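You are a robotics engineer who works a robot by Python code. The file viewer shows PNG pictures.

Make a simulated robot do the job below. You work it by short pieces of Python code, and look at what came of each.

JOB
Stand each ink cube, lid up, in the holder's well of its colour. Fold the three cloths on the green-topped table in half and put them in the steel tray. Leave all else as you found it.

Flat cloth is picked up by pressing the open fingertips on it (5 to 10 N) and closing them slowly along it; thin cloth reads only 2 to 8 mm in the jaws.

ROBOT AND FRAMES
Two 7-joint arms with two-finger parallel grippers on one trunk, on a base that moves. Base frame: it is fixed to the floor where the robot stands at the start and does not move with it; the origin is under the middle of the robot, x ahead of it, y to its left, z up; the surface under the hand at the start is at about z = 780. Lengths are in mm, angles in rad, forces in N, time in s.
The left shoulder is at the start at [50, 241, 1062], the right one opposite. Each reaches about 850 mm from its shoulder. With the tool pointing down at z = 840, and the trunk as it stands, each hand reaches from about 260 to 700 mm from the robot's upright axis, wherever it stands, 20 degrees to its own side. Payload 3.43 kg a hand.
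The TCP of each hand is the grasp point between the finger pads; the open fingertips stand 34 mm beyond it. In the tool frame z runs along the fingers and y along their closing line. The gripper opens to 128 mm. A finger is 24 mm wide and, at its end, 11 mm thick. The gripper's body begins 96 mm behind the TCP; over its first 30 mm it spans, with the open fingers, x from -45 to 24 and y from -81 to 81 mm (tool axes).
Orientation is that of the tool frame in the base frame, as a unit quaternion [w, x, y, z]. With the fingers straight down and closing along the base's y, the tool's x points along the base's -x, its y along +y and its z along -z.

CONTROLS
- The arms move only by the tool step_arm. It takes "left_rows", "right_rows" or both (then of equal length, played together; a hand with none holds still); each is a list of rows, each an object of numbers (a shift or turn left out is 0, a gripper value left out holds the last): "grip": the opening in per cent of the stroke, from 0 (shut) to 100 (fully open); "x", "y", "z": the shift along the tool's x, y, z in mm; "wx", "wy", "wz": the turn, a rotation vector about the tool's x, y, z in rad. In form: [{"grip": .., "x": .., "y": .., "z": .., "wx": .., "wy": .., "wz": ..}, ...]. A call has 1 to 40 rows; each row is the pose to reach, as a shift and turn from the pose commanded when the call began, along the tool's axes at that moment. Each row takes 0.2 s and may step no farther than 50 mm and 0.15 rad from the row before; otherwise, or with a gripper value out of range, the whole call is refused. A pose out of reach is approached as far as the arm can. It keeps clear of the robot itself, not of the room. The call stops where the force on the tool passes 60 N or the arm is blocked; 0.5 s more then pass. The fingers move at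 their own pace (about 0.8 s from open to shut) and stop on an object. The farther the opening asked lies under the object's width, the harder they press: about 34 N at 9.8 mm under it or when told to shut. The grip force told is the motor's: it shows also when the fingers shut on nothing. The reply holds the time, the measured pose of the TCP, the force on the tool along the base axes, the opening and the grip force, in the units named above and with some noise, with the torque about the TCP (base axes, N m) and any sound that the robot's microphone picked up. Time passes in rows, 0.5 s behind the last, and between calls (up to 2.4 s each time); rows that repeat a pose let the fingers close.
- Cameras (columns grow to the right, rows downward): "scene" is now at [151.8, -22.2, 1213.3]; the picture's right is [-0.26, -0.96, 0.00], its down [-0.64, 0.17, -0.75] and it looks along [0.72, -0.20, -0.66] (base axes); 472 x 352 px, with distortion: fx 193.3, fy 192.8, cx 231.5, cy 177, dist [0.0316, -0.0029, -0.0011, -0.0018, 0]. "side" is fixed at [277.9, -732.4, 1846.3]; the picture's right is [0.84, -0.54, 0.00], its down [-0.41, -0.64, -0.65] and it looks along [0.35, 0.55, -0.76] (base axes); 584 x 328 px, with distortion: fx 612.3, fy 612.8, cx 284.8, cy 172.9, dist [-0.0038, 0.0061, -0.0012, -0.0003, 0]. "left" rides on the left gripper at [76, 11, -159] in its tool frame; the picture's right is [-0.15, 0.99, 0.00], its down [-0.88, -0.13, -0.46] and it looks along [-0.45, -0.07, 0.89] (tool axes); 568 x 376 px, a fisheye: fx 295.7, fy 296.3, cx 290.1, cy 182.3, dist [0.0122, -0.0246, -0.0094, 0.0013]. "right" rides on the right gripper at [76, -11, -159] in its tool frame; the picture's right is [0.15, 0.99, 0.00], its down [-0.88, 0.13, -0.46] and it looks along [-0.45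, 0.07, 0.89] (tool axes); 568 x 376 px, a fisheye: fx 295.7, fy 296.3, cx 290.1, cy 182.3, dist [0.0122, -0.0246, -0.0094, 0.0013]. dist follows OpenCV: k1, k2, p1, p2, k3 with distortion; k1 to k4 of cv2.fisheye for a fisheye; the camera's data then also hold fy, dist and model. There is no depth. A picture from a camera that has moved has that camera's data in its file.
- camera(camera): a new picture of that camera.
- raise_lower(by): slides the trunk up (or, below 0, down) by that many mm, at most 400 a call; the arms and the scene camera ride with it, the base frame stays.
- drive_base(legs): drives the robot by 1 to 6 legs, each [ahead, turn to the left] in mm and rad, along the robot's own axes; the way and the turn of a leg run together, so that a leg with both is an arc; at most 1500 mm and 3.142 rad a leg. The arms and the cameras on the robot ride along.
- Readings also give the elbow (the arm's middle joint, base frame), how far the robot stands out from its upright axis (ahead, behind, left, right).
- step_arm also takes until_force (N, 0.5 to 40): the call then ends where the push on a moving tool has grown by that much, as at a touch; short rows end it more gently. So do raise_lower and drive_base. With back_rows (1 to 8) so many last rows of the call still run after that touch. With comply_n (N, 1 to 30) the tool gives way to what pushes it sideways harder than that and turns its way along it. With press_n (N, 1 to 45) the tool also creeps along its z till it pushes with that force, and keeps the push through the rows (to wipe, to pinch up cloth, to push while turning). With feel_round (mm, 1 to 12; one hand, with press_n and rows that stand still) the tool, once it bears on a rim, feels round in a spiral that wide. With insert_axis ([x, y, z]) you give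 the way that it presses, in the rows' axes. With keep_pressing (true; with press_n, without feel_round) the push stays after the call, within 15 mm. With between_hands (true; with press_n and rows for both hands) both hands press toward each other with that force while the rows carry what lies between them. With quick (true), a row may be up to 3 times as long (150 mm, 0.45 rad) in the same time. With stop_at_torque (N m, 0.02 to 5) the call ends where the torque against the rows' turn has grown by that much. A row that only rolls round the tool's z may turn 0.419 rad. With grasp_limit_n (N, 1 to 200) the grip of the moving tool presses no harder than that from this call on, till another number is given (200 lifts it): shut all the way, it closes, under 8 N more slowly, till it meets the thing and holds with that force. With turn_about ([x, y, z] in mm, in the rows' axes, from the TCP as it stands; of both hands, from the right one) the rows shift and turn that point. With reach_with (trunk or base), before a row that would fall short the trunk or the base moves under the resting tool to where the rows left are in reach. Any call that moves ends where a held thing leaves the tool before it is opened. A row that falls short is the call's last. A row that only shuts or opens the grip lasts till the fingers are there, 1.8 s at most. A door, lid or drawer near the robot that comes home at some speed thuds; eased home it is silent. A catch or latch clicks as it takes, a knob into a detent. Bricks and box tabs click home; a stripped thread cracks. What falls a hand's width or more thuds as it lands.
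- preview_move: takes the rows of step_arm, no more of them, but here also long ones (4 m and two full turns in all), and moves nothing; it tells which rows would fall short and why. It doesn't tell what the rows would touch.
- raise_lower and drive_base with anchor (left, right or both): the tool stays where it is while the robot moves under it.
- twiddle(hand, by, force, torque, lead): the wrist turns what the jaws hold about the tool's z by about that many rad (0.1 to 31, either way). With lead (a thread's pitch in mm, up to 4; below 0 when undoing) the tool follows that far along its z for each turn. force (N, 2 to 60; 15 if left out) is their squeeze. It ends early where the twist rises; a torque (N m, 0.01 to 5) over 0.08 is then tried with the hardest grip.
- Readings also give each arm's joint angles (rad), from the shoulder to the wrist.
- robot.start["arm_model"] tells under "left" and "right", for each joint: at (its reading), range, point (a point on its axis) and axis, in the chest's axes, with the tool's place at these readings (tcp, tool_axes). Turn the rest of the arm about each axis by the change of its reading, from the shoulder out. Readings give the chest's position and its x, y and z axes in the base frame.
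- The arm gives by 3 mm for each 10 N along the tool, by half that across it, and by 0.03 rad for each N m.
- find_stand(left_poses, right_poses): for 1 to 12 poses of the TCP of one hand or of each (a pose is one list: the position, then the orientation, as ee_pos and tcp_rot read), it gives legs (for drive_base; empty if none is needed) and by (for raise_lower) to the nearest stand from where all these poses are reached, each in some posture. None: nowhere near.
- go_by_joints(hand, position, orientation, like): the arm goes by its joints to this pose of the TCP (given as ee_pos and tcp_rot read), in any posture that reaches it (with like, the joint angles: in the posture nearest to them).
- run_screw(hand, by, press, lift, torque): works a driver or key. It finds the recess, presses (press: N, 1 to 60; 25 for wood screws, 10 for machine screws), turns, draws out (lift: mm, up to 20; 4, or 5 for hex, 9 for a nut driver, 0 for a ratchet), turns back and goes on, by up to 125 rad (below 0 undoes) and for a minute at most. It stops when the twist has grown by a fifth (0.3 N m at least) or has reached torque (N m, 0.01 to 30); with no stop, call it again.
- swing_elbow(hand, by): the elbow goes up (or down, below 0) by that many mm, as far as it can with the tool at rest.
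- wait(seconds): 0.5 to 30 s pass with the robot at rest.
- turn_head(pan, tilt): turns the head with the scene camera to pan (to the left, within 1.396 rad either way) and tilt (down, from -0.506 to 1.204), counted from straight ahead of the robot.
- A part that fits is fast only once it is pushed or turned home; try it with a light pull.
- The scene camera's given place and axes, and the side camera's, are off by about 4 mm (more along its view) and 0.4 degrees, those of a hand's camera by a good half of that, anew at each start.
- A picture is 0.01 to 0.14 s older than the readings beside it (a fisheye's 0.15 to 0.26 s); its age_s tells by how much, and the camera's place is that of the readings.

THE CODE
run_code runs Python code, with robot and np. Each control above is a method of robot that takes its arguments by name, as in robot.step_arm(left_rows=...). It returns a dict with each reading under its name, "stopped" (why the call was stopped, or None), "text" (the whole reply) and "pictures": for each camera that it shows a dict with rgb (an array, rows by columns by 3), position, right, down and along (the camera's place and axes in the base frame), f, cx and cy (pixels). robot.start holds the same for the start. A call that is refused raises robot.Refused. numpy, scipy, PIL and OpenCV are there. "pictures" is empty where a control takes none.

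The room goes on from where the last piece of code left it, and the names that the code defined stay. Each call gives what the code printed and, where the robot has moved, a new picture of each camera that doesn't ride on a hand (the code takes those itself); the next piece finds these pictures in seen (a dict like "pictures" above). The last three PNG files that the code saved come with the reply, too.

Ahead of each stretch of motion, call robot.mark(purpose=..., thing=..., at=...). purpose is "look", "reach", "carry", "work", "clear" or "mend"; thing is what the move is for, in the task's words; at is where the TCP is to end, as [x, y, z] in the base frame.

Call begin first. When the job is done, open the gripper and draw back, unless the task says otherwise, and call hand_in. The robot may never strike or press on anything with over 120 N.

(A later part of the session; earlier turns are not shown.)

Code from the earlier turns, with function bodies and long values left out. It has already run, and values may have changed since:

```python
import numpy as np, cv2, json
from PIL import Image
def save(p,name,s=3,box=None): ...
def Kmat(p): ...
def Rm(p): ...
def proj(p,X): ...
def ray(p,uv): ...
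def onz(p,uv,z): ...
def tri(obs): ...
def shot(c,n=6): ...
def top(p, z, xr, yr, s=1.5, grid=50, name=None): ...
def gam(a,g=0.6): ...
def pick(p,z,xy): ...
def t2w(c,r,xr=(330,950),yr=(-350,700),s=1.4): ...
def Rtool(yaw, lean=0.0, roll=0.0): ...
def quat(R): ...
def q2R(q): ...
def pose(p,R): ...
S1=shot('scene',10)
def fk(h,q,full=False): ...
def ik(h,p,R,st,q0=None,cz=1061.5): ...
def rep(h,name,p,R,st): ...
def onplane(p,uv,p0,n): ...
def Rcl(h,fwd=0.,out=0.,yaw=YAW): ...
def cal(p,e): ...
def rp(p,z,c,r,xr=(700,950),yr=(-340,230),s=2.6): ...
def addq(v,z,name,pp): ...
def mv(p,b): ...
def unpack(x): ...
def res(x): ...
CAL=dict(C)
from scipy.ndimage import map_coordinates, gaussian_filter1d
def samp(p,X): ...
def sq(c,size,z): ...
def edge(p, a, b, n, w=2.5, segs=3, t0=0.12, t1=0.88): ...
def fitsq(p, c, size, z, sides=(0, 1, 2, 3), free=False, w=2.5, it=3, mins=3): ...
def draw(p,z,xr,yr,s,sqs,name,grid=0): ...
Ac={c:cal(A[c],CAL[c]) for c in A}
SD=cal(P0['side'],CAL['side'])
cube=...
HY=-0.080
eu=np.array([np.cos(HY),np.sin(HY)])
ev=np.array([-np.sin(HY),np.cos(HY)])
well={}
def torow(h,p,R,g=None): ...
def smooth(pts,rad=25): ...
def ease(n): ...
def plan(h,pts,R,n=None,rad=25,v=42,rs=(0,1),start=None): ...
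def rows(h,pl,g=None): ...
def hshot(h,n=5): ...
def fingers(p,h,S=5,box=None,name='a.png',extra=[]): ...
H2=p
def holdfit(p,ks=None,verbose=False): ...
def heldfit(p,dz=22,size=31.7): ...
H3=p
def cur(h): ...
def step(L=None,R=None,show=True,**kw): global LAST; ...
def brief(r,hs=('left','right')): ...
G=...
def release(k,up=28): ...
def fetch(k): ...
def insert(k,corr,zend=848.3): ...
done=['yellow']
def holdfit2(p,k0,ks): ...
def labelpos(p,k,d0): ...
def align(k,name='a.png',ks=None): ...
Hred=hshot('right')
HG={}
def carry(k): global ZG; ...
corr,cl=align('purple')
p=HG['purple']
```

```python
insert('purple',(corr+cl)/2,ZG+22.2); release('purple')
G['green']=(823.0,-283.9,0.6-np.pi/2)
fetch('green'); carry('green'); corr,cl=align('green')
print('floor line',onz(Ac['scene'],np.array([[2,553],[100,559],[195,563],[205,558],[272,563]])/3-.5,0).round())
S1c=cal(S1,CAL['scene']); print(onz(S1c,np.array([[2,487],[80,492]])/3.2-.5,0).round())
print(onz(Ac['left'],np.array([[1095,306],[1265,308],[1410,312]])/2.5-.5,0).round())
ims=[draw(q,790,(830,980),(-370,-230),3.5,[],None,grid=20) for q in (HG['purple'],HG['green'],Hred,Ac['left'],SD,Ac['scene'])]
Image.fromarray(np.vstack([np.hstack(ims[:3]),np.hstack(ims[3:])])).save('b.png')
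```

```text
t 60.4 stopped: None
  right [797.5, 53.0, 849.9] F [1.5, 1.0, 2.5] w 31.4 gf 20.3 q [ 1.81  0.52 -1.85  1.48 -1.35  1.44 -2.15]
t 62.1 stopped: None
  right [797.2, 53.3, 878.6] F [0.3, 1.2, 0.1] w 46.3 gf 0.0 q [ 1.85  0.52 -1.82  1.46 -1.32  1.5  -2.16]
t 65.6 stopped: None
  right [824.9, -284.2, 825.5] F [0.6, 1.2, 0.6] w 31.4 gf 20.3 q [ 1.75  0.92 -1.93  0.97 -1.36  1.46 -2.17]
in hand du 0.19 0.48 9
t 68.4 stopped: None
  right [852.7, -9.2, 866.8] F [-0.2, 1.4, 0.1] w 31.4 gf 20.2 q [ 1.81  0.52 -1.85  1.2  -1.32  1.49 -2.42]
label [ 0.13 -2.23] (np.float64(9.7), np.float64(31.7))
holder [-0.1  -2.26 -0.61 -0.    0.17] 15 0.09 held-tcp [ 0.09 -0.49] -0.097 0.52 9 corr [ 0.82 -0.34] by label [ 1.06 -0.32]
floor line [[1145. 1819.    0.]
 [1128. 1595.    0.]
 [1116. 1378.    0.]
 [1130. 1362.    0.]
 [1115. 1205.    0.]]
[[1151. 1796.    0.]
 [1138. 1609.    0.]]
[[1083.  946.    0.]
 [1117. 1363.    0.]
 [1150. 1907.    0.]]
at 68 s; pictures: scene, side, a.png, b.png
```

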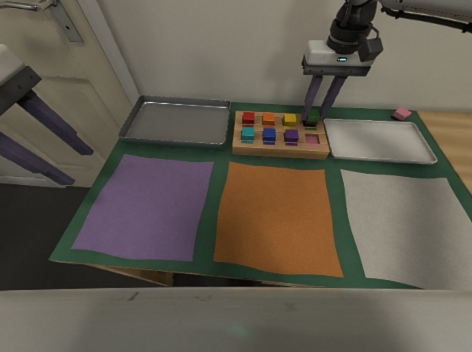

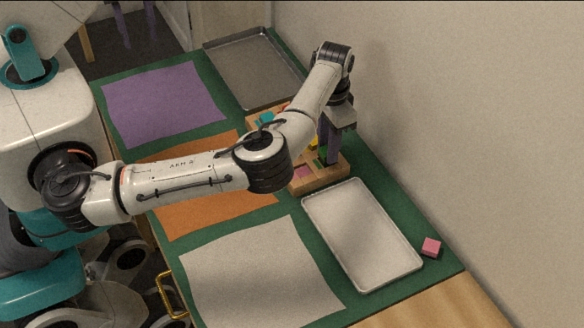

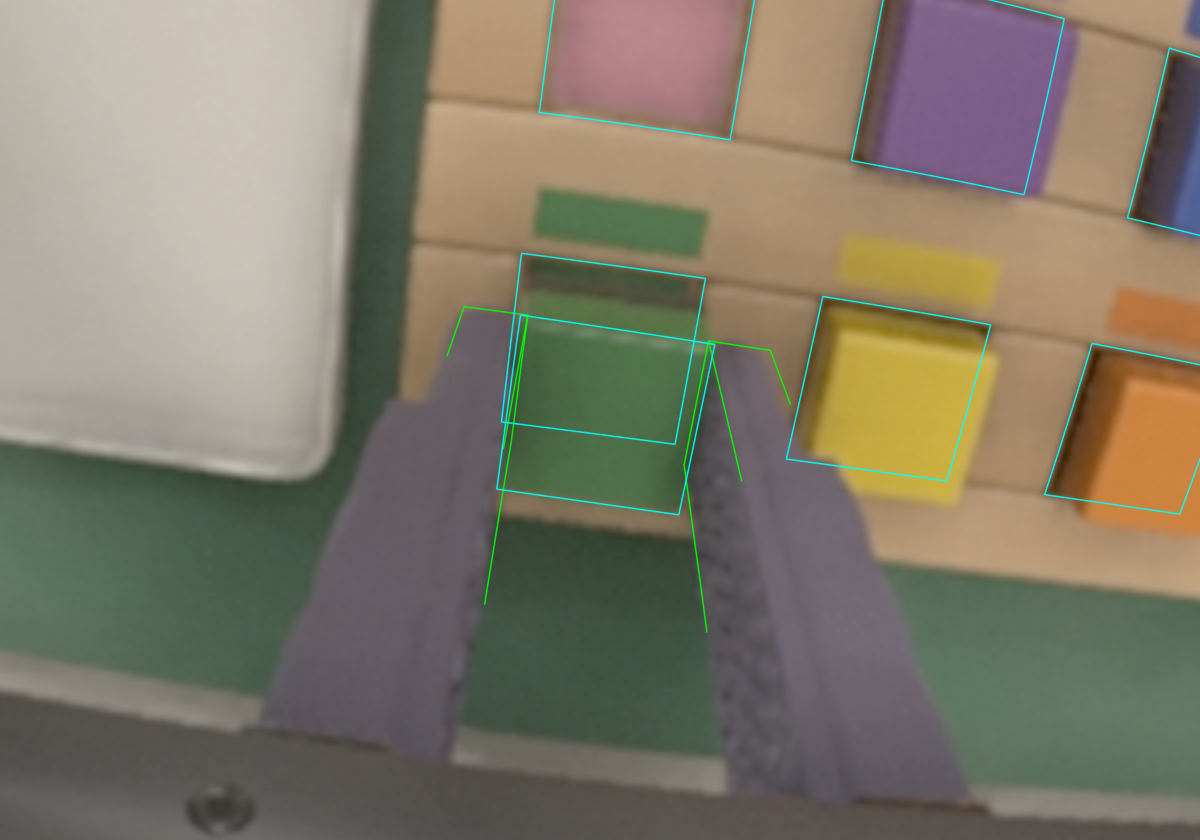

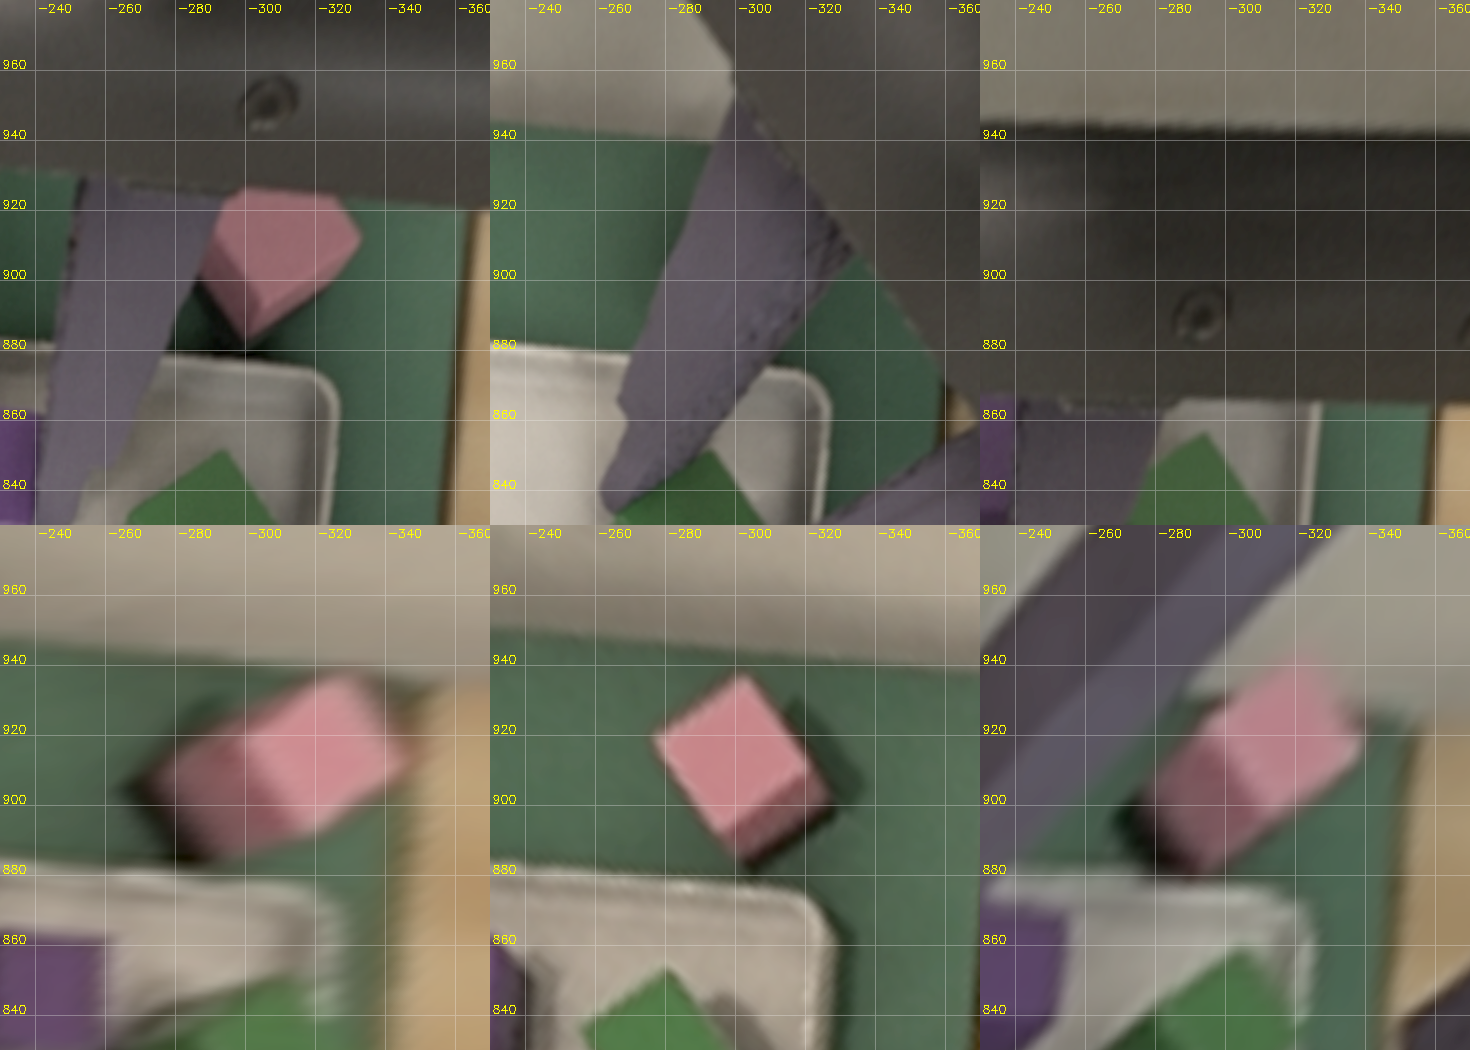

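```python
insert('green',(corr+cl)/2,ZG+22.8); release('green')
PY=0.605-np.pi/2; PL=0.4; Rpk=Rtool(PY,PL); fd=np.array([np.cos(PY),np.sin(PY),0])
def pinktcp(c): return np.array([c[0],c[1],796.4])+8*fd-34*Rpk[:,2]
T=pinktcp((904.3,-303.3)); print(T)
pl=plan('right',[T+[0,0,55],T+[0,0,24]],Rpk,rad=25,rs=(0,.75))
pv=robot.preview_move(right_rows=rows('right',pl+[(T,Rpk)],33)); print(pv['text'])
if 'every row is in reach' in pv['text']:
    robot.mark(purpose='reach',thing='pink ink cube',at=list(T))
    step(R=rows('right',pl,33))
    p=hshot('right'); HP=p
    c,e,n=fitsq(p,[904.3,-304,PY],32,803,free=True); print(c,e,n)
    fingers(p,'right',S=6,extra=[sq(c,c[3],803)])
    draw(p,790,(840,980),(-370,-230),6,[(c,32)],'b.png',grid=20);
```

```text
t 69.5 stopped: None
  right [853.7, -9.4, 849.9] F [0.4, 2.1, 2.5] w 31.4 gf 20.2 q [ 1.78  0.52 -1.86  1.2  -1.34  1.46 -2.42]
t 71.1 stopped: None
  right [853.1, -9.5, 879.0] F [1.1, 0.3, -0.1] w 46.3 gf 0.0 q [ 1.82  0.52 -1.83  1.18 -1.32  1.52 -2.43]
[ 901.31955952 -298.98990507  827.7160738 ]
every row is in reach
t 73.8 stopped: None
  right [901.4, -299.5, 850.9] F [1.6, 0.8, -1.2] w 42.5 gf 0.2 q [ 1.78  0.8  -1.99  0.98 -1.67  1.27 -1.97]
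[ 902.60900332 -302.96104297   -0.96577802   31.3167638 ] 0.02282260647906069 12
at 74 s; pictures: scene, side, a.png, b.png
```

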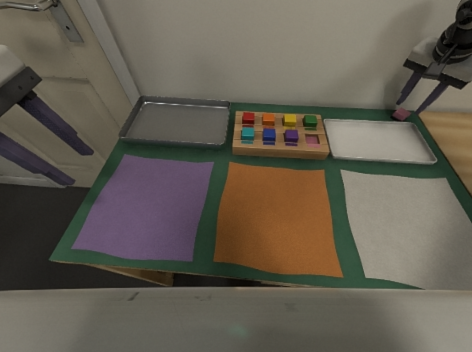

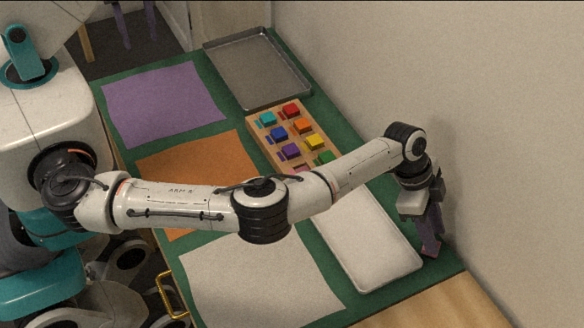

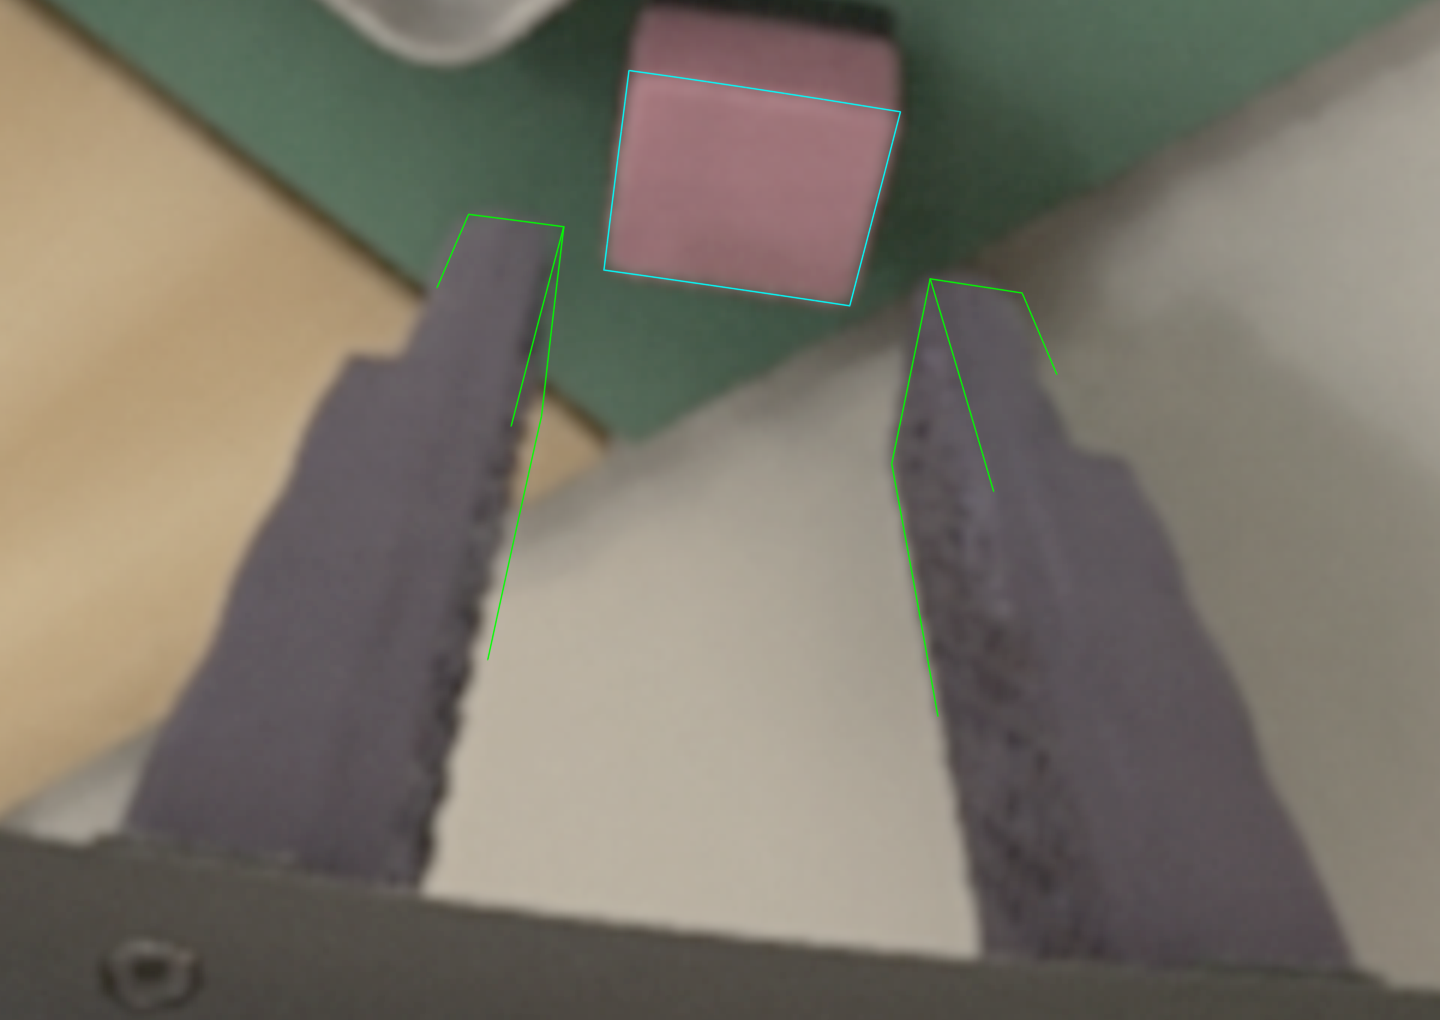

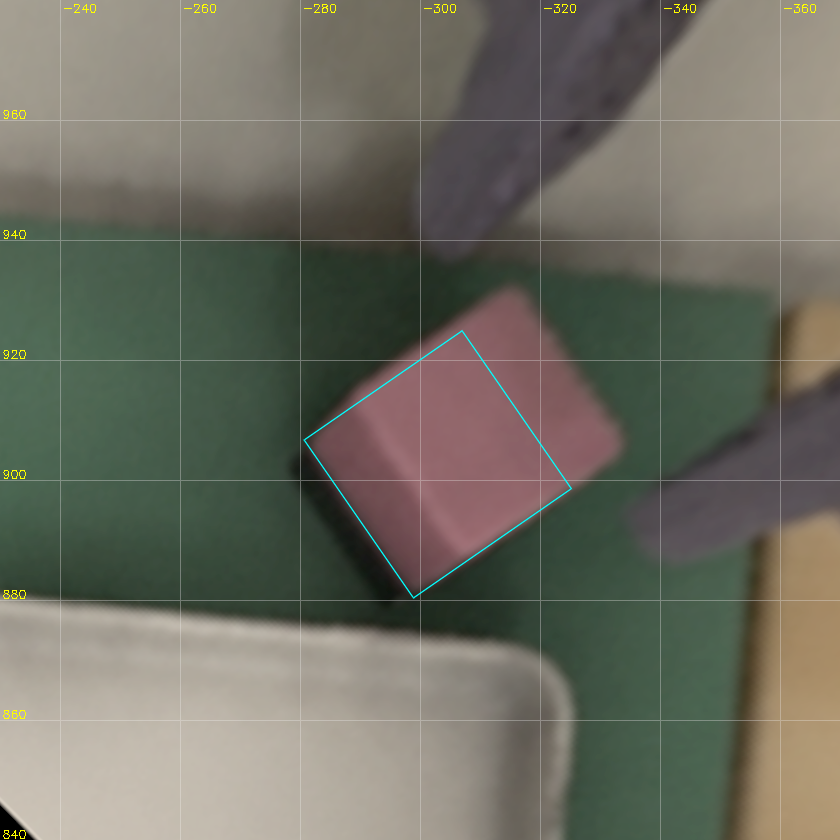

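```python
T=pinktcp((903.5,-302.7))
pl=plan('right',[T],Rpk,n=4)
rw=rows('right',pl,33); rw.append(dict(rw[-1],grip=20))
r=step(R=rw); assert r['stopped'] is None and 29.5<r['right_gripper_width']<33
p=hshot('right'); HG['pink']=p; p0,R0=cur('right')
c,e,n=fitsq(p,[902.6,-303,PY],31.4,803,sides=(0,1,2,3)); print(c,e,n)
c2,e,n=fitsq(p,[902.6,-303,PY],31.4,803,sides=(0,2),free=True); print(c2,e,n)
ct=R0.T@(np.array([c[0],c[1],803])-p0); print('cube top in tool',ct); ct[1]=-0.95
Rg0=R0.copy()
fingers(p,'right',S=5,extra=[sq(c,c[3],803)],name='b.png')
Rpl=Rtool(HY-0.004,PL); w=well['pink']
Tseat=np.array([w[0]-.3,w[1]-2.3,827.9])-Rpl@ct; print('seat',Tseat)
robot.mark(purpose='carry',thing='pink ink cube',at=list(Tseat))
pl=plan('right',[(p0[0],p0[1],895),(Tseat[0],Tseat[1],895),Tseat+[0,0,17]],Rpl,rad=28,rs=(.15,.85))
pv=robot.preview_move(right_rows=rows('right',pl)); print(pv['text']); assert 'every row' in pv['text']
step(R=rows('right',pl))
p=hshot('right'); p0,R0=cur('right'); cc=p0+R0@ct
lab,sz=labelpos(p,'pink',np.array([-.3,-2.3])); c3,e,n=fitsq(p,[cc[0],cc[1],HY],31.4,cc[2]); print('label',lab,sz,'pred',cc,'fit',c3,e,n)
for k in ['purple','green','yellow','blue']: print(k,labelpos(p,k,np.array([-.3,-2.3])))
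print('corr',w[:2]+lab-cc[:2])
fingers(p,'right',S=5,box=(140,60,440,270),extra=[sq(np.r_[w[:2]+lab,HY],35,811.2),sq(c3,31.4,cc[2]),sq(c3,31.4,cc[2]-26)]);
```

```text
t 75.6 stopped: None
  right [900.9, -297.8, 827.8] F [1.7, 2.1, 0.4] w 31.4 gf 20.3 q [ 1.77  0.8  -2.04  1.   -1.66  1.21 -1.94]
[ 901.9715941  -302.83704667   -0.9812575    31.40076746] 0.31704547915242864 8
[ 902.67442328 -303.08543657   -0.89106564   31.28741357] 0.0012201916501231452 2
cube top in tool [ 5.36212861 -2.0426968  24.6705314 ]
seat [787.00908913  -4.24870244 852.71117541]
every row is in reach
t 78.4 stopped: None
  right [787.2, -4.2, 870.8] F [0.1, 1.4, 0.2] w 31.4 gf 20.1 q [ 1.96  0.82 -1.96  1.97 -1.74  1.23 -1.88]
label [ 1.53020468 -1.99528568] (np.float64(11.6), np.float64(32.3)) pred [791.75219286  -5.41774491 845.97894683] fit [791.75680784  -5.35381226  -0.07276876  31.39819185] 1.0464727881074682 6
purple (array([ 0.99395095, -1.80181234]), (np.float64(9.7), np.float64(31.9)))
green (array([-0.76643498, -1.86132197]), (np.float64(10.5), np.float64(30.4)))
yellow (array([-0.04680384, -2.27013859]), (np.float64(12.8), np.float64(32.5)))
blue (array([ 1.10162259, -1.71012364]), (np.float64(9.6), np.float64(31.6)))
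corr [1.65924459 0.13542938]
at 78 s; pictures: scene, side, b.png, a.png
```

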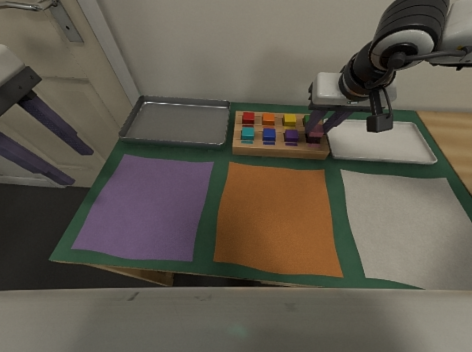

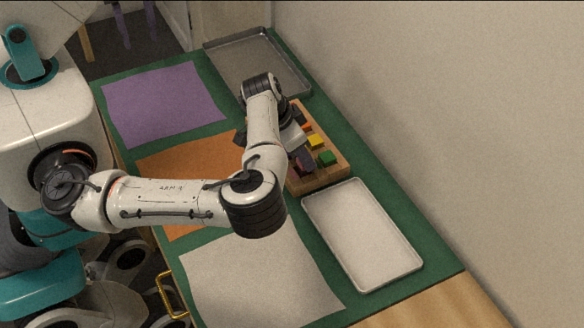

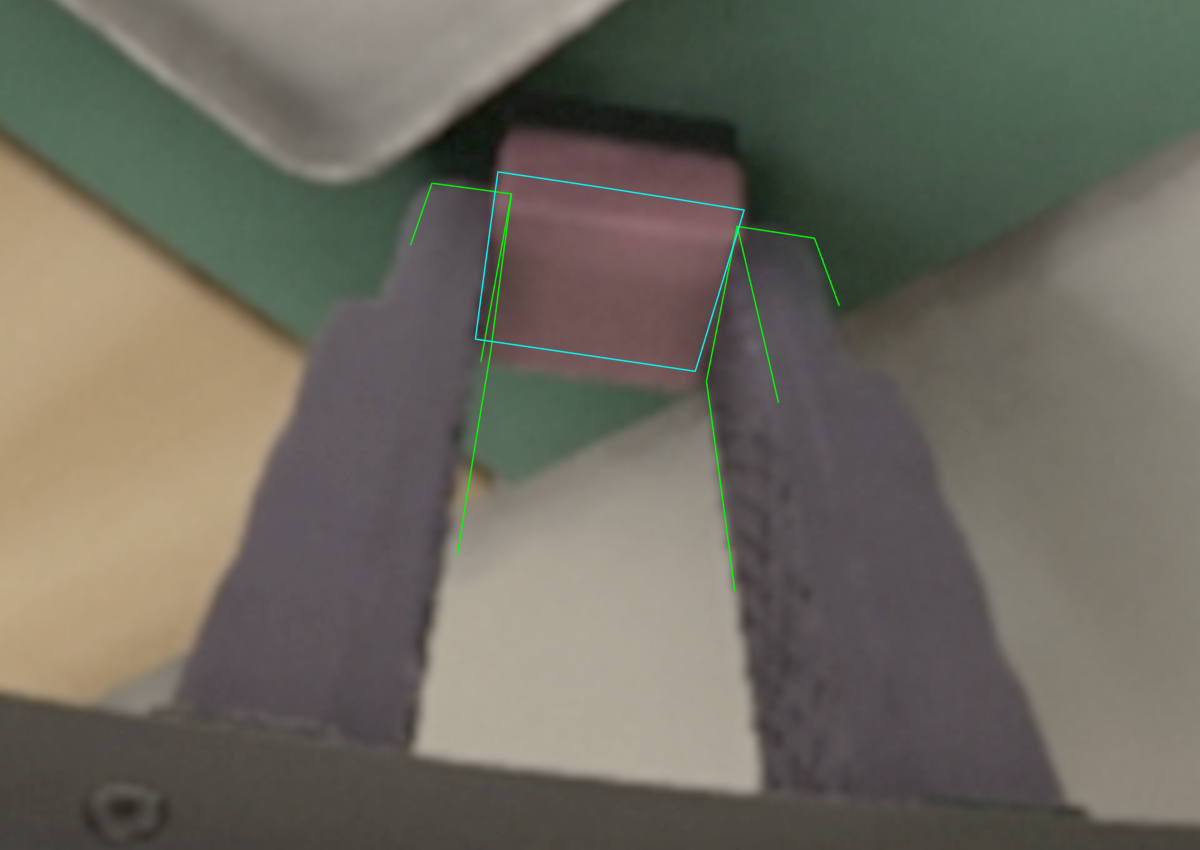

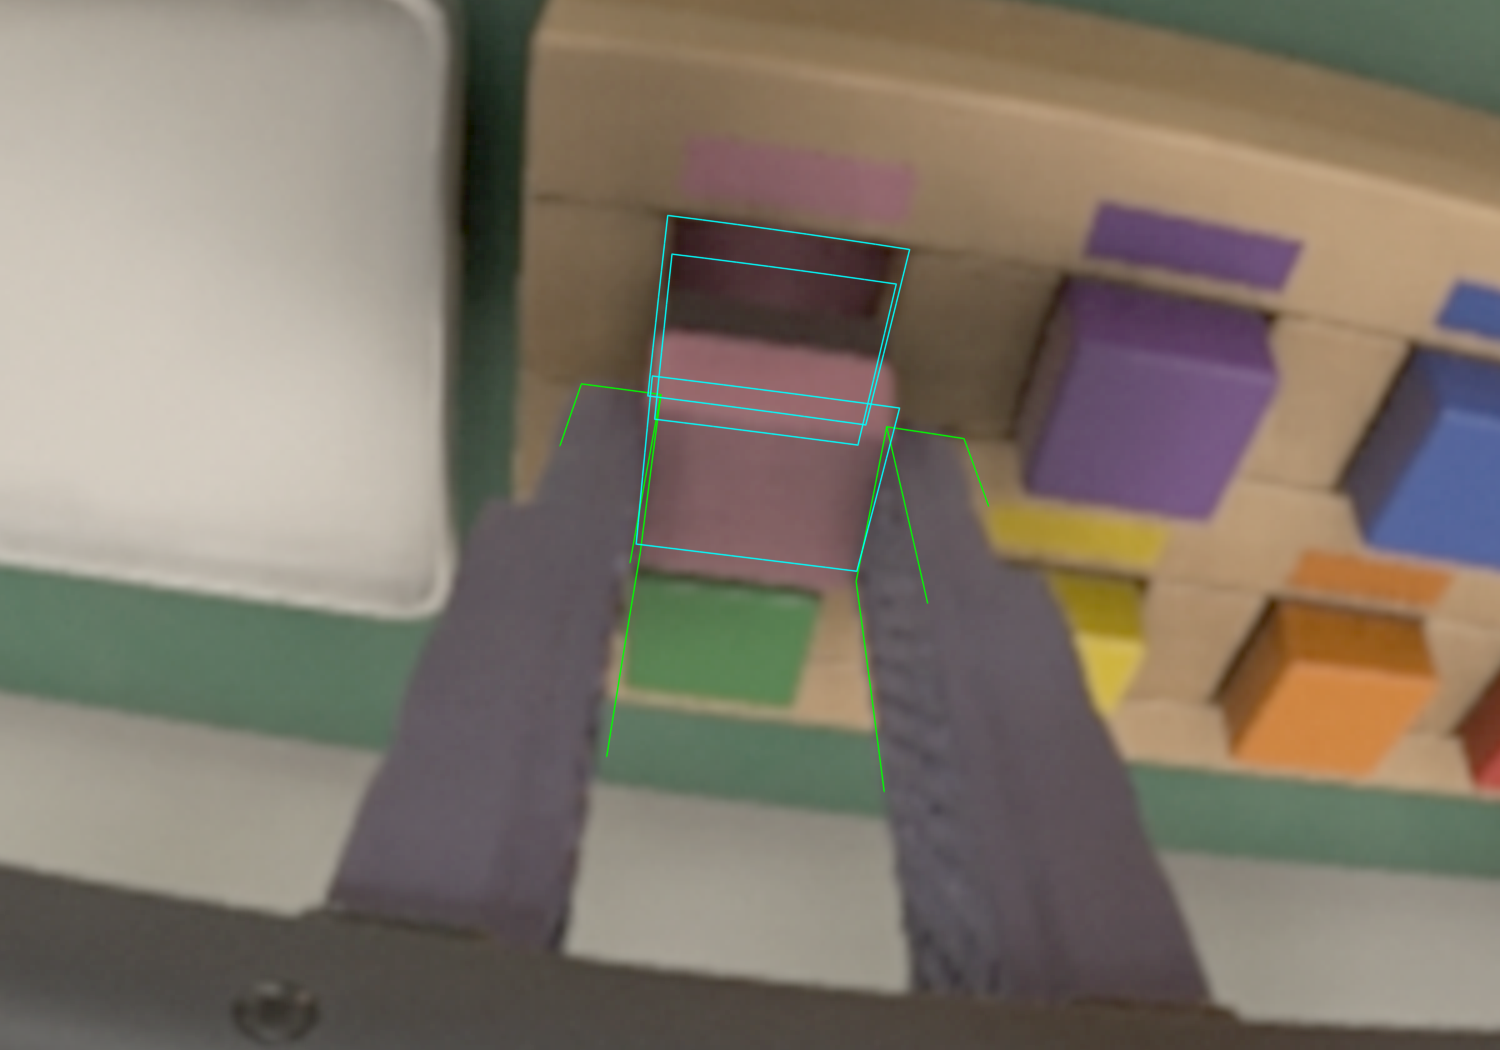

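```python
pk=p
def profile(p,o,f,z,lo=-60,hi=35):
    ds=np.arange(lo,hi,0.1); l=np.array([-f[1],f[0],0])
    Xs=np.array([o[0],o[1],z])+ds[None,:,None]*f+np.linspace(-6,8,12)[:,None,None]*l
    pr=samp(p,Xs).mean(0); g=np.linalg.norm(gaussian_filter1d(np.log(pr+8),5,axis=0,order=1),axis=1)*10
    from scipy.signal import find_peaks
    k,_=find_peaks(g,height=0.02); cam=np.array([(p['position'][:2]-o[:2])@f[:2],p['position'][2]])
    print('cam',cam.round(1)); 
    for i in k: print('   ',round(ds[i],1),round(g[i],3),pr[max(i-15,0)].round(),pr[min(i+15,len(pr)-1)].round())
    return cam
o=np.array([902.6,-303.0])
cam1=profile(HP,o,fd,803); cam2=profile(HG['pink'],o,fd,803)
cam3=profile(pk,w[:2]+[0,-2],np.r_[eu,0],811.2,-40,70)
big=[np.array(Image.fromarray(gam(q['rgb'],.5)[85:200,245:345]).resize((500,575),Image.BICUBIC)) for q in (HP,HG['pink'],pk)]
Image.fromarray(np.hstack(big)).save('a.png')
```

```text
cam [-136.7  966.4]
    -55.3 0.121 [111. 109.  96.] [89. 90. 78.]
    -52.3 0.128 [89. 90. 78.] [68. 73. 62.]
    -48.1 0.201 [61. 68. 56.] [39. 49. 37.]
    -46.8 0.199 [51. 59. 47.] [32. 43. 32.]
    -36.3 0.043 [28. 41. 29.] [26. 38. 28.]
    -34.1 0.075 [27. 39. 28.] [24. 34. 25.]
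    -29.7 0.6 [23. 32. 24.] [ 8. 11.  8.]
    -25.6 0.797 [10. 11.  9.] [58. 37. 39.]
    -19.6 0.06 [77. 45. 49.] [85. 50. 53.]
    -15.8 0.253 [87. 51. 55.] [123.  76.  82.]
    -13.1 0.074 [122.  75.  80.] [116.  69.  74.]
    7.6 0.042 [105.  64.  67.] [98. 60. 62.]
    16.0 0.411 [81. 57. 55.] [30. 41. 30.]
    25.5 0.021 [29. 44. 32.] [31. 45. 33.]
    28.5 0.044 [31. 45. 33.] [35. 48. 36.]
    32.4 0.101 [37. 49. 37.] [48. 56. 44.]
cam [-139.   942.5]
    -57.0 0.106 [123. 117. 105.] [101.  98.  87.]
    -52.5 0.137 [91. 89. 78.] [70. 71. 61.]
    -48.1 0.141 [63. 65. 55.] [46. 52. 42.]
    -45.0 0.258 [45. 52. 42.] [26. 35. 25.]
    -33.9 0.079 [20. 29. 21.] [16. 25. 18.]
    -29.5 0.566 [16. 23. 17.] [5. 7. 5.]
    -24.3 0.784 [6. 6. 5.] [45. 29. 30.]
    -18.2 0.082 [58. 34. 36.] [66. 39. 42.]
    -15.9 0.062 [64. 38. 41.] [72. 42. 45.]
    -12.3 0.176 [73. 42. 46.] [92. 57. 61.]
    -9.5 0.128 [92. 57. 61.] [79. 48. 51.]
    -2.0 0.059 [74. 46. 47.] [67. 42. 42.]
    13.7 0.026 [65. 41. 40.] [67. 42. 42.]
    20.5 0.209 [62. 47. 43.] [35. 47. 35.]
    27.3 0.035 [33. 50. 36.] [36. 51. 38.]
    31.4 0.076 [39. 53. 39.] [47. 58. 45.]
cam [-138.3  985.9]
    -39.1 0.02 [102.  75.  49.] [98. 73. 48.]
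    -36.2 0.02 [99. 73. 47.] [96. 71. 47.]
    -30.0 0.103 [95. 69. 48.] [93. 54. 56.]
    -26.8 0.025 [93. 54. 57.] [90. 51. 56.]
    -19.8 0.116 [84. 49. 51.] [72. 51. 37.]
    -16.7 0.511 [71. 51. 37.] [35. 18. 17.]
    -9.9 0.038 [35. 18. 20.] [34. 17. 19.]
    -7.1 0.024 [34. 17. 19.] [35. 18. 19.]
    -2.0 0.139 [34. 19. 19.] [25. 17. 14.]
    0.5 0.021 [26. 17. 15.] [25. 18. 15.]
    4.9 0.656 [26. 17. 15.] [83. 49. 50.]
    10.2 0.031 [98. 53. 56.] [103.  56.  59.]
    18.5 0.035 [107.  58.  61.] [107.  62.  65.]
    22.1 0.12 [104.  61.  64.] [83. 50. 53.]
    46.5 0.021 [81. 50. 52.] [84. 51. 53.]
    50.2 0.025 [84. 51. 53.] [87. 54. 55.]
    55.7 0.029 [88. 54. 55.] [88. 57. 57.]
    59.9 0.422 [79. 54. 51.] [34. 40. 23.]
    62.6 0.313 [36. 39. 23.] [46. 69. 40.]
    65.9 0.058 [46. 71. 40.] [42. 73. 36.]
at 78 s; pictures: a.png
```

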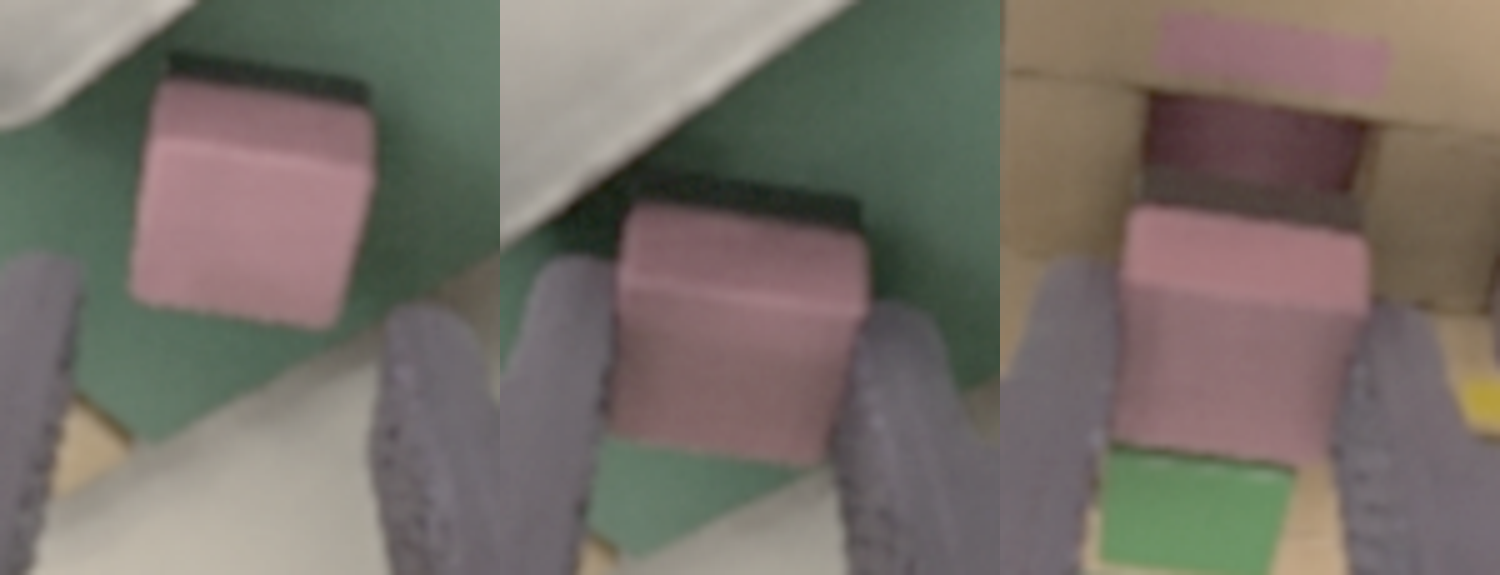

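```python
ims=[draw(q,z,(840,980),(-380,-240),3.5,[],None,grid=20) for z in (777,790) for q in (HP,HG['pink'],HG['purple'])]
Image.fromarray(np.vstack([np.hstack(ims[:3]),np.hstack(ims[3:])])).save('b.png')
sdn=cal(shot('side',12),CAL['side']); scn=cal(shot('scene',12),CAL['scene'])
def over(p,box,S,Qs):
    im=np.ascontiguousarray(gam(np.array(Image.fromarray(p['rgb']).crop(box).resize(((box[2]-box[0])*S,(box[3]-box[1])*S),Image.BICUBIC)),0.6))
    for Q in Qs:
        uv=(proj(p,np.array(Q))-box[:2]+.5)*S-.5; cv2.polylines(im,[(uv*16).round().astype(np.int32)],True,(0,255,255),1,cv2.LINE_AA,4)
    return im
Qs=[sq(c3,32,cc[2]),sq(c3,32,cc[2]-25),sq(well['pink'],35,811.2)]
Image.fromarray(np.hstack([over(sdn,(280,135,330,190),14,Qs),over(scn,(290,105,340,160),14,Qs)])).save('a.png')
for q in (HP,HG['pink']):
    print([ (e[0][:2].round(1)) for e in edge(q,np.array([881,-240,790.]),np.array([877,-290,790.]),np.array([1,0,0.]),4,segs=2)],
          [ (e[0][:2].round(1)) for e in edge(q,np.array([955,-210,777.]),np.array([950,-260,777.]),np.array([1,0,0.]),6,segs=2)],
          [ (e[0][:2].round(1)) for e in edge(q,np.array([850,-358,777.]),np.array([890,-362,777.]),np.array([0,1,0.]),6,segs=2)])
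```

```text
[array([ 878.1, -255.5]), array([ 876. , -274.5])] [array([ 954.6, -225.5]), array([ 953. , -244.5])] [array([ 862.4, -363.6]), array([ 877.6, -365.1])]
[array([ 880.7, -255.5]), array([ 878.7, -274.5])] [array([ 959. , -225.5]), array([ 957.4, -244.5])] [array([ 862.4, -365.2]), array([ 877.6, -366.8])]
at 78 s; pictures: b.png, a.png
```

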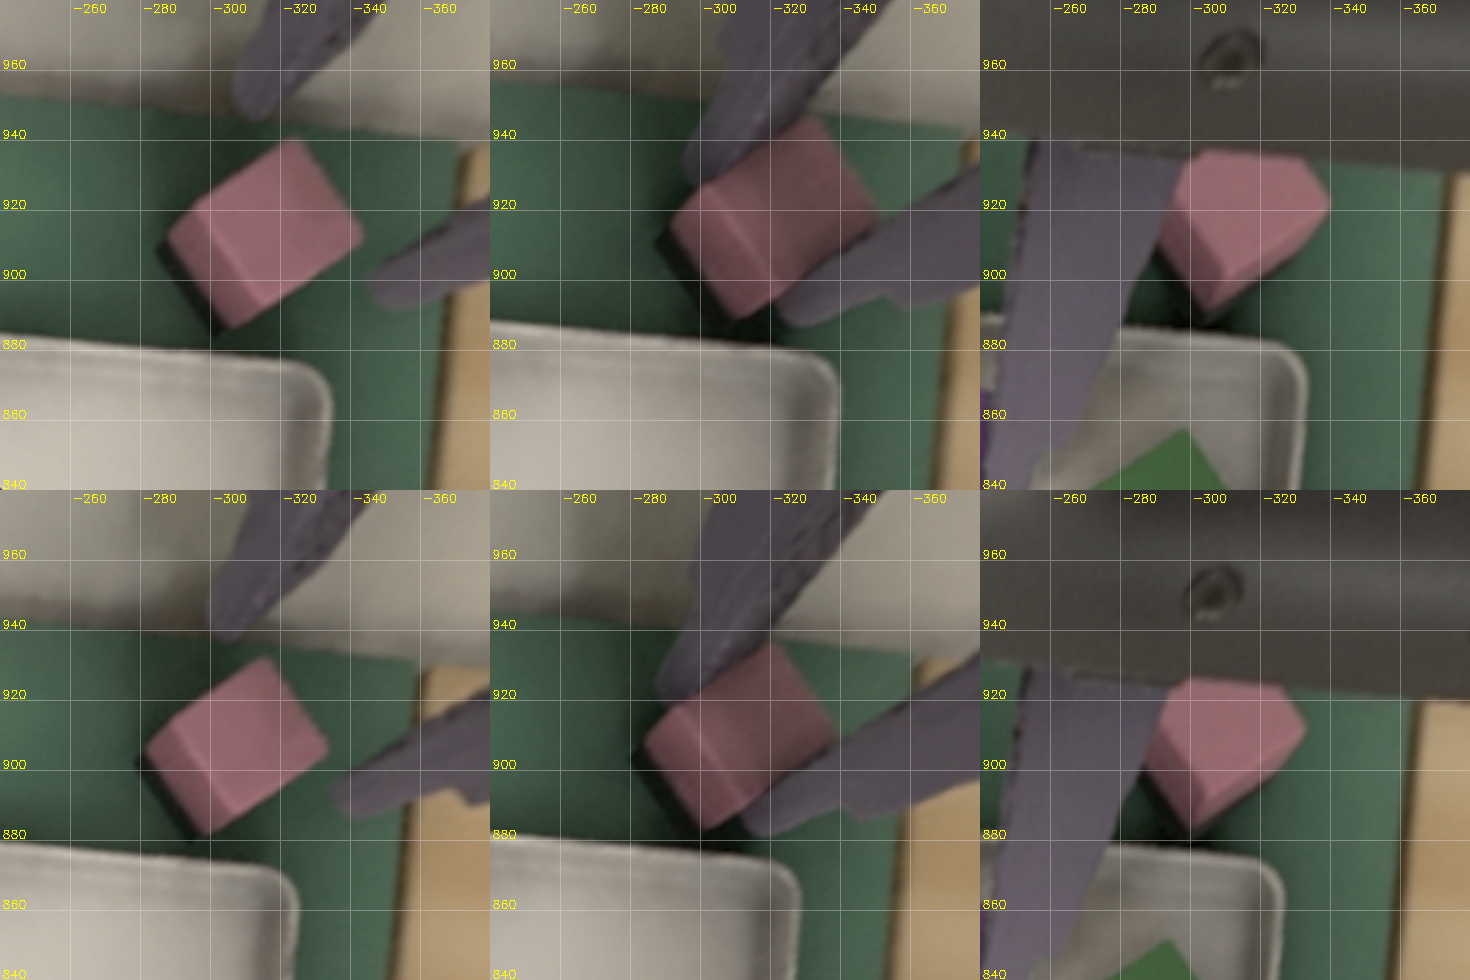

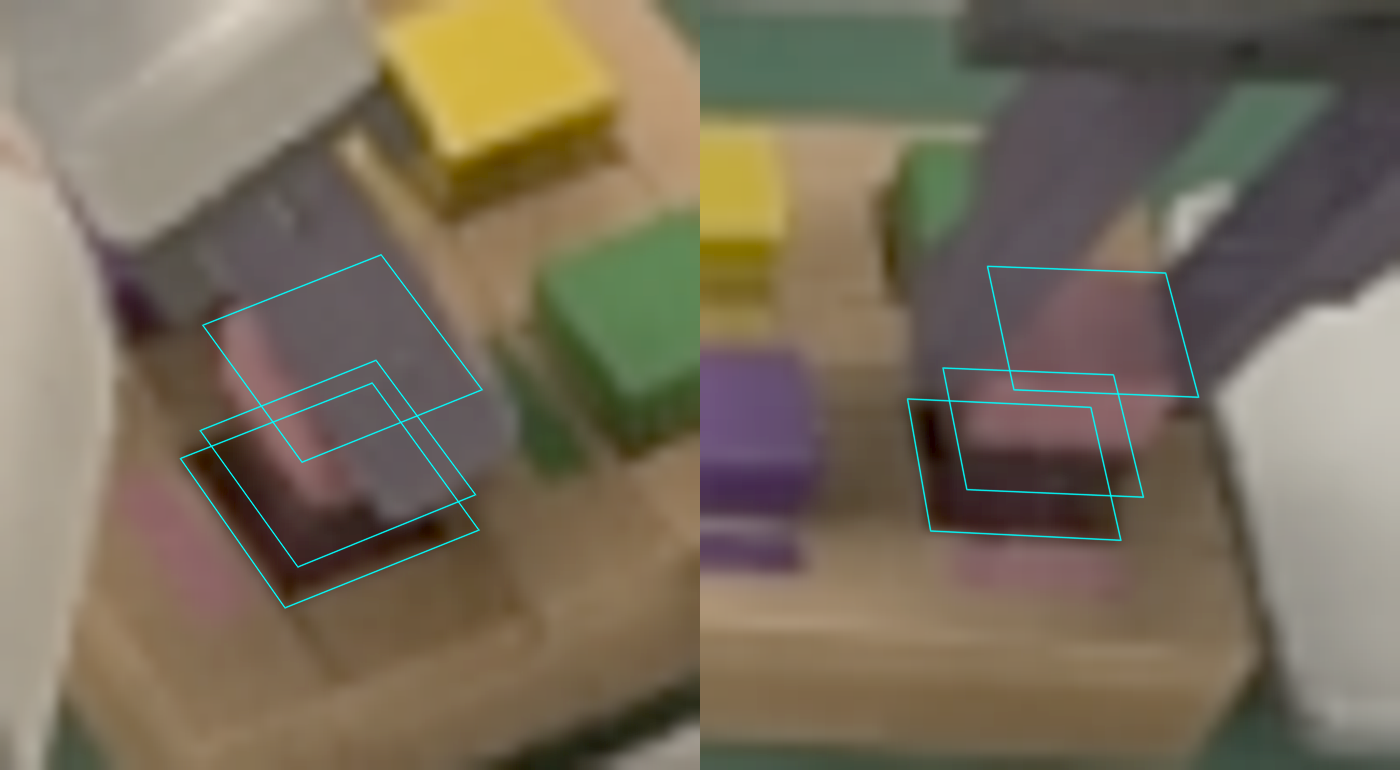

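```python
q=hshot('right',8); print(np.abs(q['rgb'].astype(float)-pk['rgb']).mean(), q['age_s'])
cam=profile(q,w[:2]+[0,-2],np.r_[eu,0],811.2,-40,70)
print('purple'); profile(q,well['purple'][:2]+[0,-2],np.r_[eu,0],811.2,-40,50)
print('yellow at grasp'); profile(H2,np.array([788.3,-100.7]),np.array([np.cos(-.085),np.sin(-.085),0]),804,-35,25)
print('teal in tray, from H2'); profile(H2,np.array([851.4,-106.8]),np.array([np.cos(-.175),np.sin(-.175),0]),804,-40,20)
print('purple in tray from Hred'); profile(Hred,np.array([840.6,-223.6]),np.array([np.cos(-.09),np.sin(-.09),0]),804,-40,20)
```

```text
1.1623745130356609 0.207
cam [-138.3  985.9]
    -39.4 0.022 [101.  74.  48.] [98. 72. 47.]
    -30.0 0.104 [94. 69. 48.] [92. 53. 55.]
    -19.8 0.111 [84. 49. 51.] [71. 51. 37.]
    -16.7 0.514 [70. 50. 36.] [35. 18. 17.]
    -9.4 0.037 [35. 18. 19.] [34. 17. 18.]
    -1.9 0.154 [33. 18. 19.] [24. 16. 14.]
    0.4 0.026 [26. 16. 14.] [24. 17. 14.]
    4.9 0.661 [25. 17. 14.] [82. 48. 50.]
    10.4 0.03 [97. 53. 56.] [102.  55.  59.]
    18.5 0.029 [106.  58.  60.] [105.  61.  64.]
    22.0 0.112 [103.  60.  63.] [83. 50. 53.]
    56.0 0.028 [87. 53. 54.] [86. 56. 56.]
    59.9 0.421 [78. 54. 51.] [34. 40. 23.]
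    62.6 0.309 [35. 38. 23.] [45. 68. 40.]
    65.8 0.057 [46. 69. 40.] [41. 72. 36.]
purple
cam [-138.3  985.9]
    -33.9 0.023 [141. 105.  69.] [136. 101.  67.]
    -29.4 0.52 [129.  96.  74.] [58. 35. 64.]
    -22.2 0.092 [52. 32. 63.] [55. 35. 50.]
    -20.1 0.431 [48. 28. 53.] [91. 69. 55.]
    -16.8 0.578 [90. 69. 53.] [36. 23. 29.]
    -9.5 0.065 [39. 20. 43.] [44. 23. 49.]
    -4.8 0.257 [46. 24. 51.] [62. 42. 71.]
    -2.0 0.075 [62. 41. 70.] [57. 37. 66.]
    29.3 0.35 [59. 38. 59.] [112.  84.  57.]
    32.9 0.238 [121.  91.  52.] [138. 105.  23.]
    41.4 0.167 [135. 103.  22.] [114.  85.  38.]
    44.9 0.374 [107.  79.  38.] [62. 45. 19.]
    47.6 0.151 [63. 45. 20.] [75. 58. 23.]
yellow at grasp
cam [-78.1 984.5]
    -26.6 0.049 [132. 122. 109.] [122. 113. 102.]
    -23.0 0.639 [119. 110.  99.] [64. 54. 36.]
    -20.9 0.625 [60. 54. 45.] [137. 112.  56.]
    -17.4 0.111 [141. 114.  54.] [164. 132.  45.]
    -16.0 0.105 [147. 118.  48.] [165. 132.  45.]
    -13.9 0.314 [169. 136.  48.] [149. 115.  24.]
    -2.3 0.026 [145. 112.  24.] [141. 108.  23.]
    8.0 0.02 [138. 106.  22.] [133. 102.  22.]
    16.1 0.422 [124.  98.  33.] [55. 50. 40.]
    24.2 0.023 [54. 50. 43.] [52. 49. 42.]
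teal in tray, from H2
cam [-139.9  984.5]
    -35.4 0.094 [49. 46. 40.] [41. 38. 33.]
    -33.6 0.1 [44. 41. 35.] [36. 34. 29.]
    -29.8 0.454 [34. 32. 27.] [16. 14. 11.]
    -25.4 0.48 [15. 14. 11.] [23. 34. 32.]
    -20.7 0.047 [21. 38. 35.] [21. 42. 39.]
    -15.6 0.257 [20. 45. 42.] [31. 67. 63.]
    12.9 0.263 [40. 66. 62.] [39. 39. 35.]
purple in tray from Hred
cam [-140.9  983.3]
    -39.2 0.024 [49. 44. 38.] [47. 42. 36.]
    -35.7 0.118 [45. 41. 35.] [36. 33. 28.]
    -30.1 0.387 [30. 27. 24.] [15. 13. 11.]
    -25.6 0.409 [15. 13. 11.] [28. 21. 28.]
    -21.3 0.061 [28. 19. 29.] [31. 21. 33.]
    -15.5 0.214 [32. 21. 35.] [46. 32. 51.]
    1.3 0.028 [49. 34. 54.] [52. 35. 57.]
    14.9 0.187 [53. 41. 55.] [41. 37. 34.]
at 78 s; pictures: none, as the robot has not moved
```

```python
p0,R0=cur('right'); t=p0[:2]-4.5*eu+[0,0.1]
rw=[torow('right',(t[0],t[1],z),R0) for z in (866.5,865)]
step(R=rw)
q=hshot('right',8)
cam=profile(q,w[:2]+[0,-2],np.r_[eu,0],811.2,-40,70)
print('purple'); profile(q,well['purple'][:2]+[0,-2],np.r_[eu,0],811.2,-35,35)
fingers(q,'right',S=8,box=(220,80,400,220),extra=[sq(np.r_[w[:2]+[.7,-2],HY],35,811.2)]);
```

```text
t 79.2 stopped: None
  right [783.5, -4.1, 865.0] F [1.0, 1.6, 0.3] w 31.4 gf 20.1 q [ 1.96  0.83 -1.97  1.98 -1.76  1.23 -1.87]
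cam [-142.   980.1]
    -39.3 0.095 [96. 72. 47.] [87. 64. 41.]
    -28.8 0.108 [83. 60. 42.] [79. 45. 47.]
    -18.9 0.109 [69. 39. 41.] [57. 41. 30.]
    -15.4 0.799 [53. 38. 27.] [16.  6.  5.]
    -10.9 0.23 [15.  6.  7.] [21. 14. 12.]
    -7.1 0.026 [21. 14. 12.] [21. 14. 12.]
    -3.6 0.71 [22. 14. 12.] [79. 46. 48.]
    1.9 0.031 [94. 51. 54.] [99. 54. 57.]
    9.9 0.035 [103.  56.  59.] [102.  59.  63.]
    13.1 0.114 [102.  59.  62.] [82. 50. 52.]
    46.0 0.023 [87. 53. 54.] [84. 55. 54.]
    50.4 0.586 [67. 49. 43.] [19. 29. 10.]
    59.1 0.05 [15. 34. 10.] [16. 36. 12.]
    64.1 0.441 [18. 39. 13.] [45. 69. 39.]
    68.5 0.065 [51. 79. 46.] [46. 80. 40.]
purple
cam [-142.   980.1]
    -34.0 0.029 [136. 101.  67.] [131.  97.  64.]
    -28.3 0.515 [121.  91.  70.] [54. 32. 61.]
    -21.2 0.092 [49. 29. 59.] [50. 31. 46.]
    -19.1 0.421 [45. 26. 51.] [83. 63. 51.]
    -15.7 0.566 [83. 63. 49.] [34. 21. 28.]
    -8.4 0.068 [37. 19. 41.] [42. 22. 47.]
    -2.8 0.245 [45. 23. 50.] [61. 40. 70.]
    0.2 0.066 [61. 40. 70.] [57. 37. 66.]
    31.6 0.357 [63. 40. 61.] [120.  91.  51.]
at 79 s; pictures: scene, side, a.png
```

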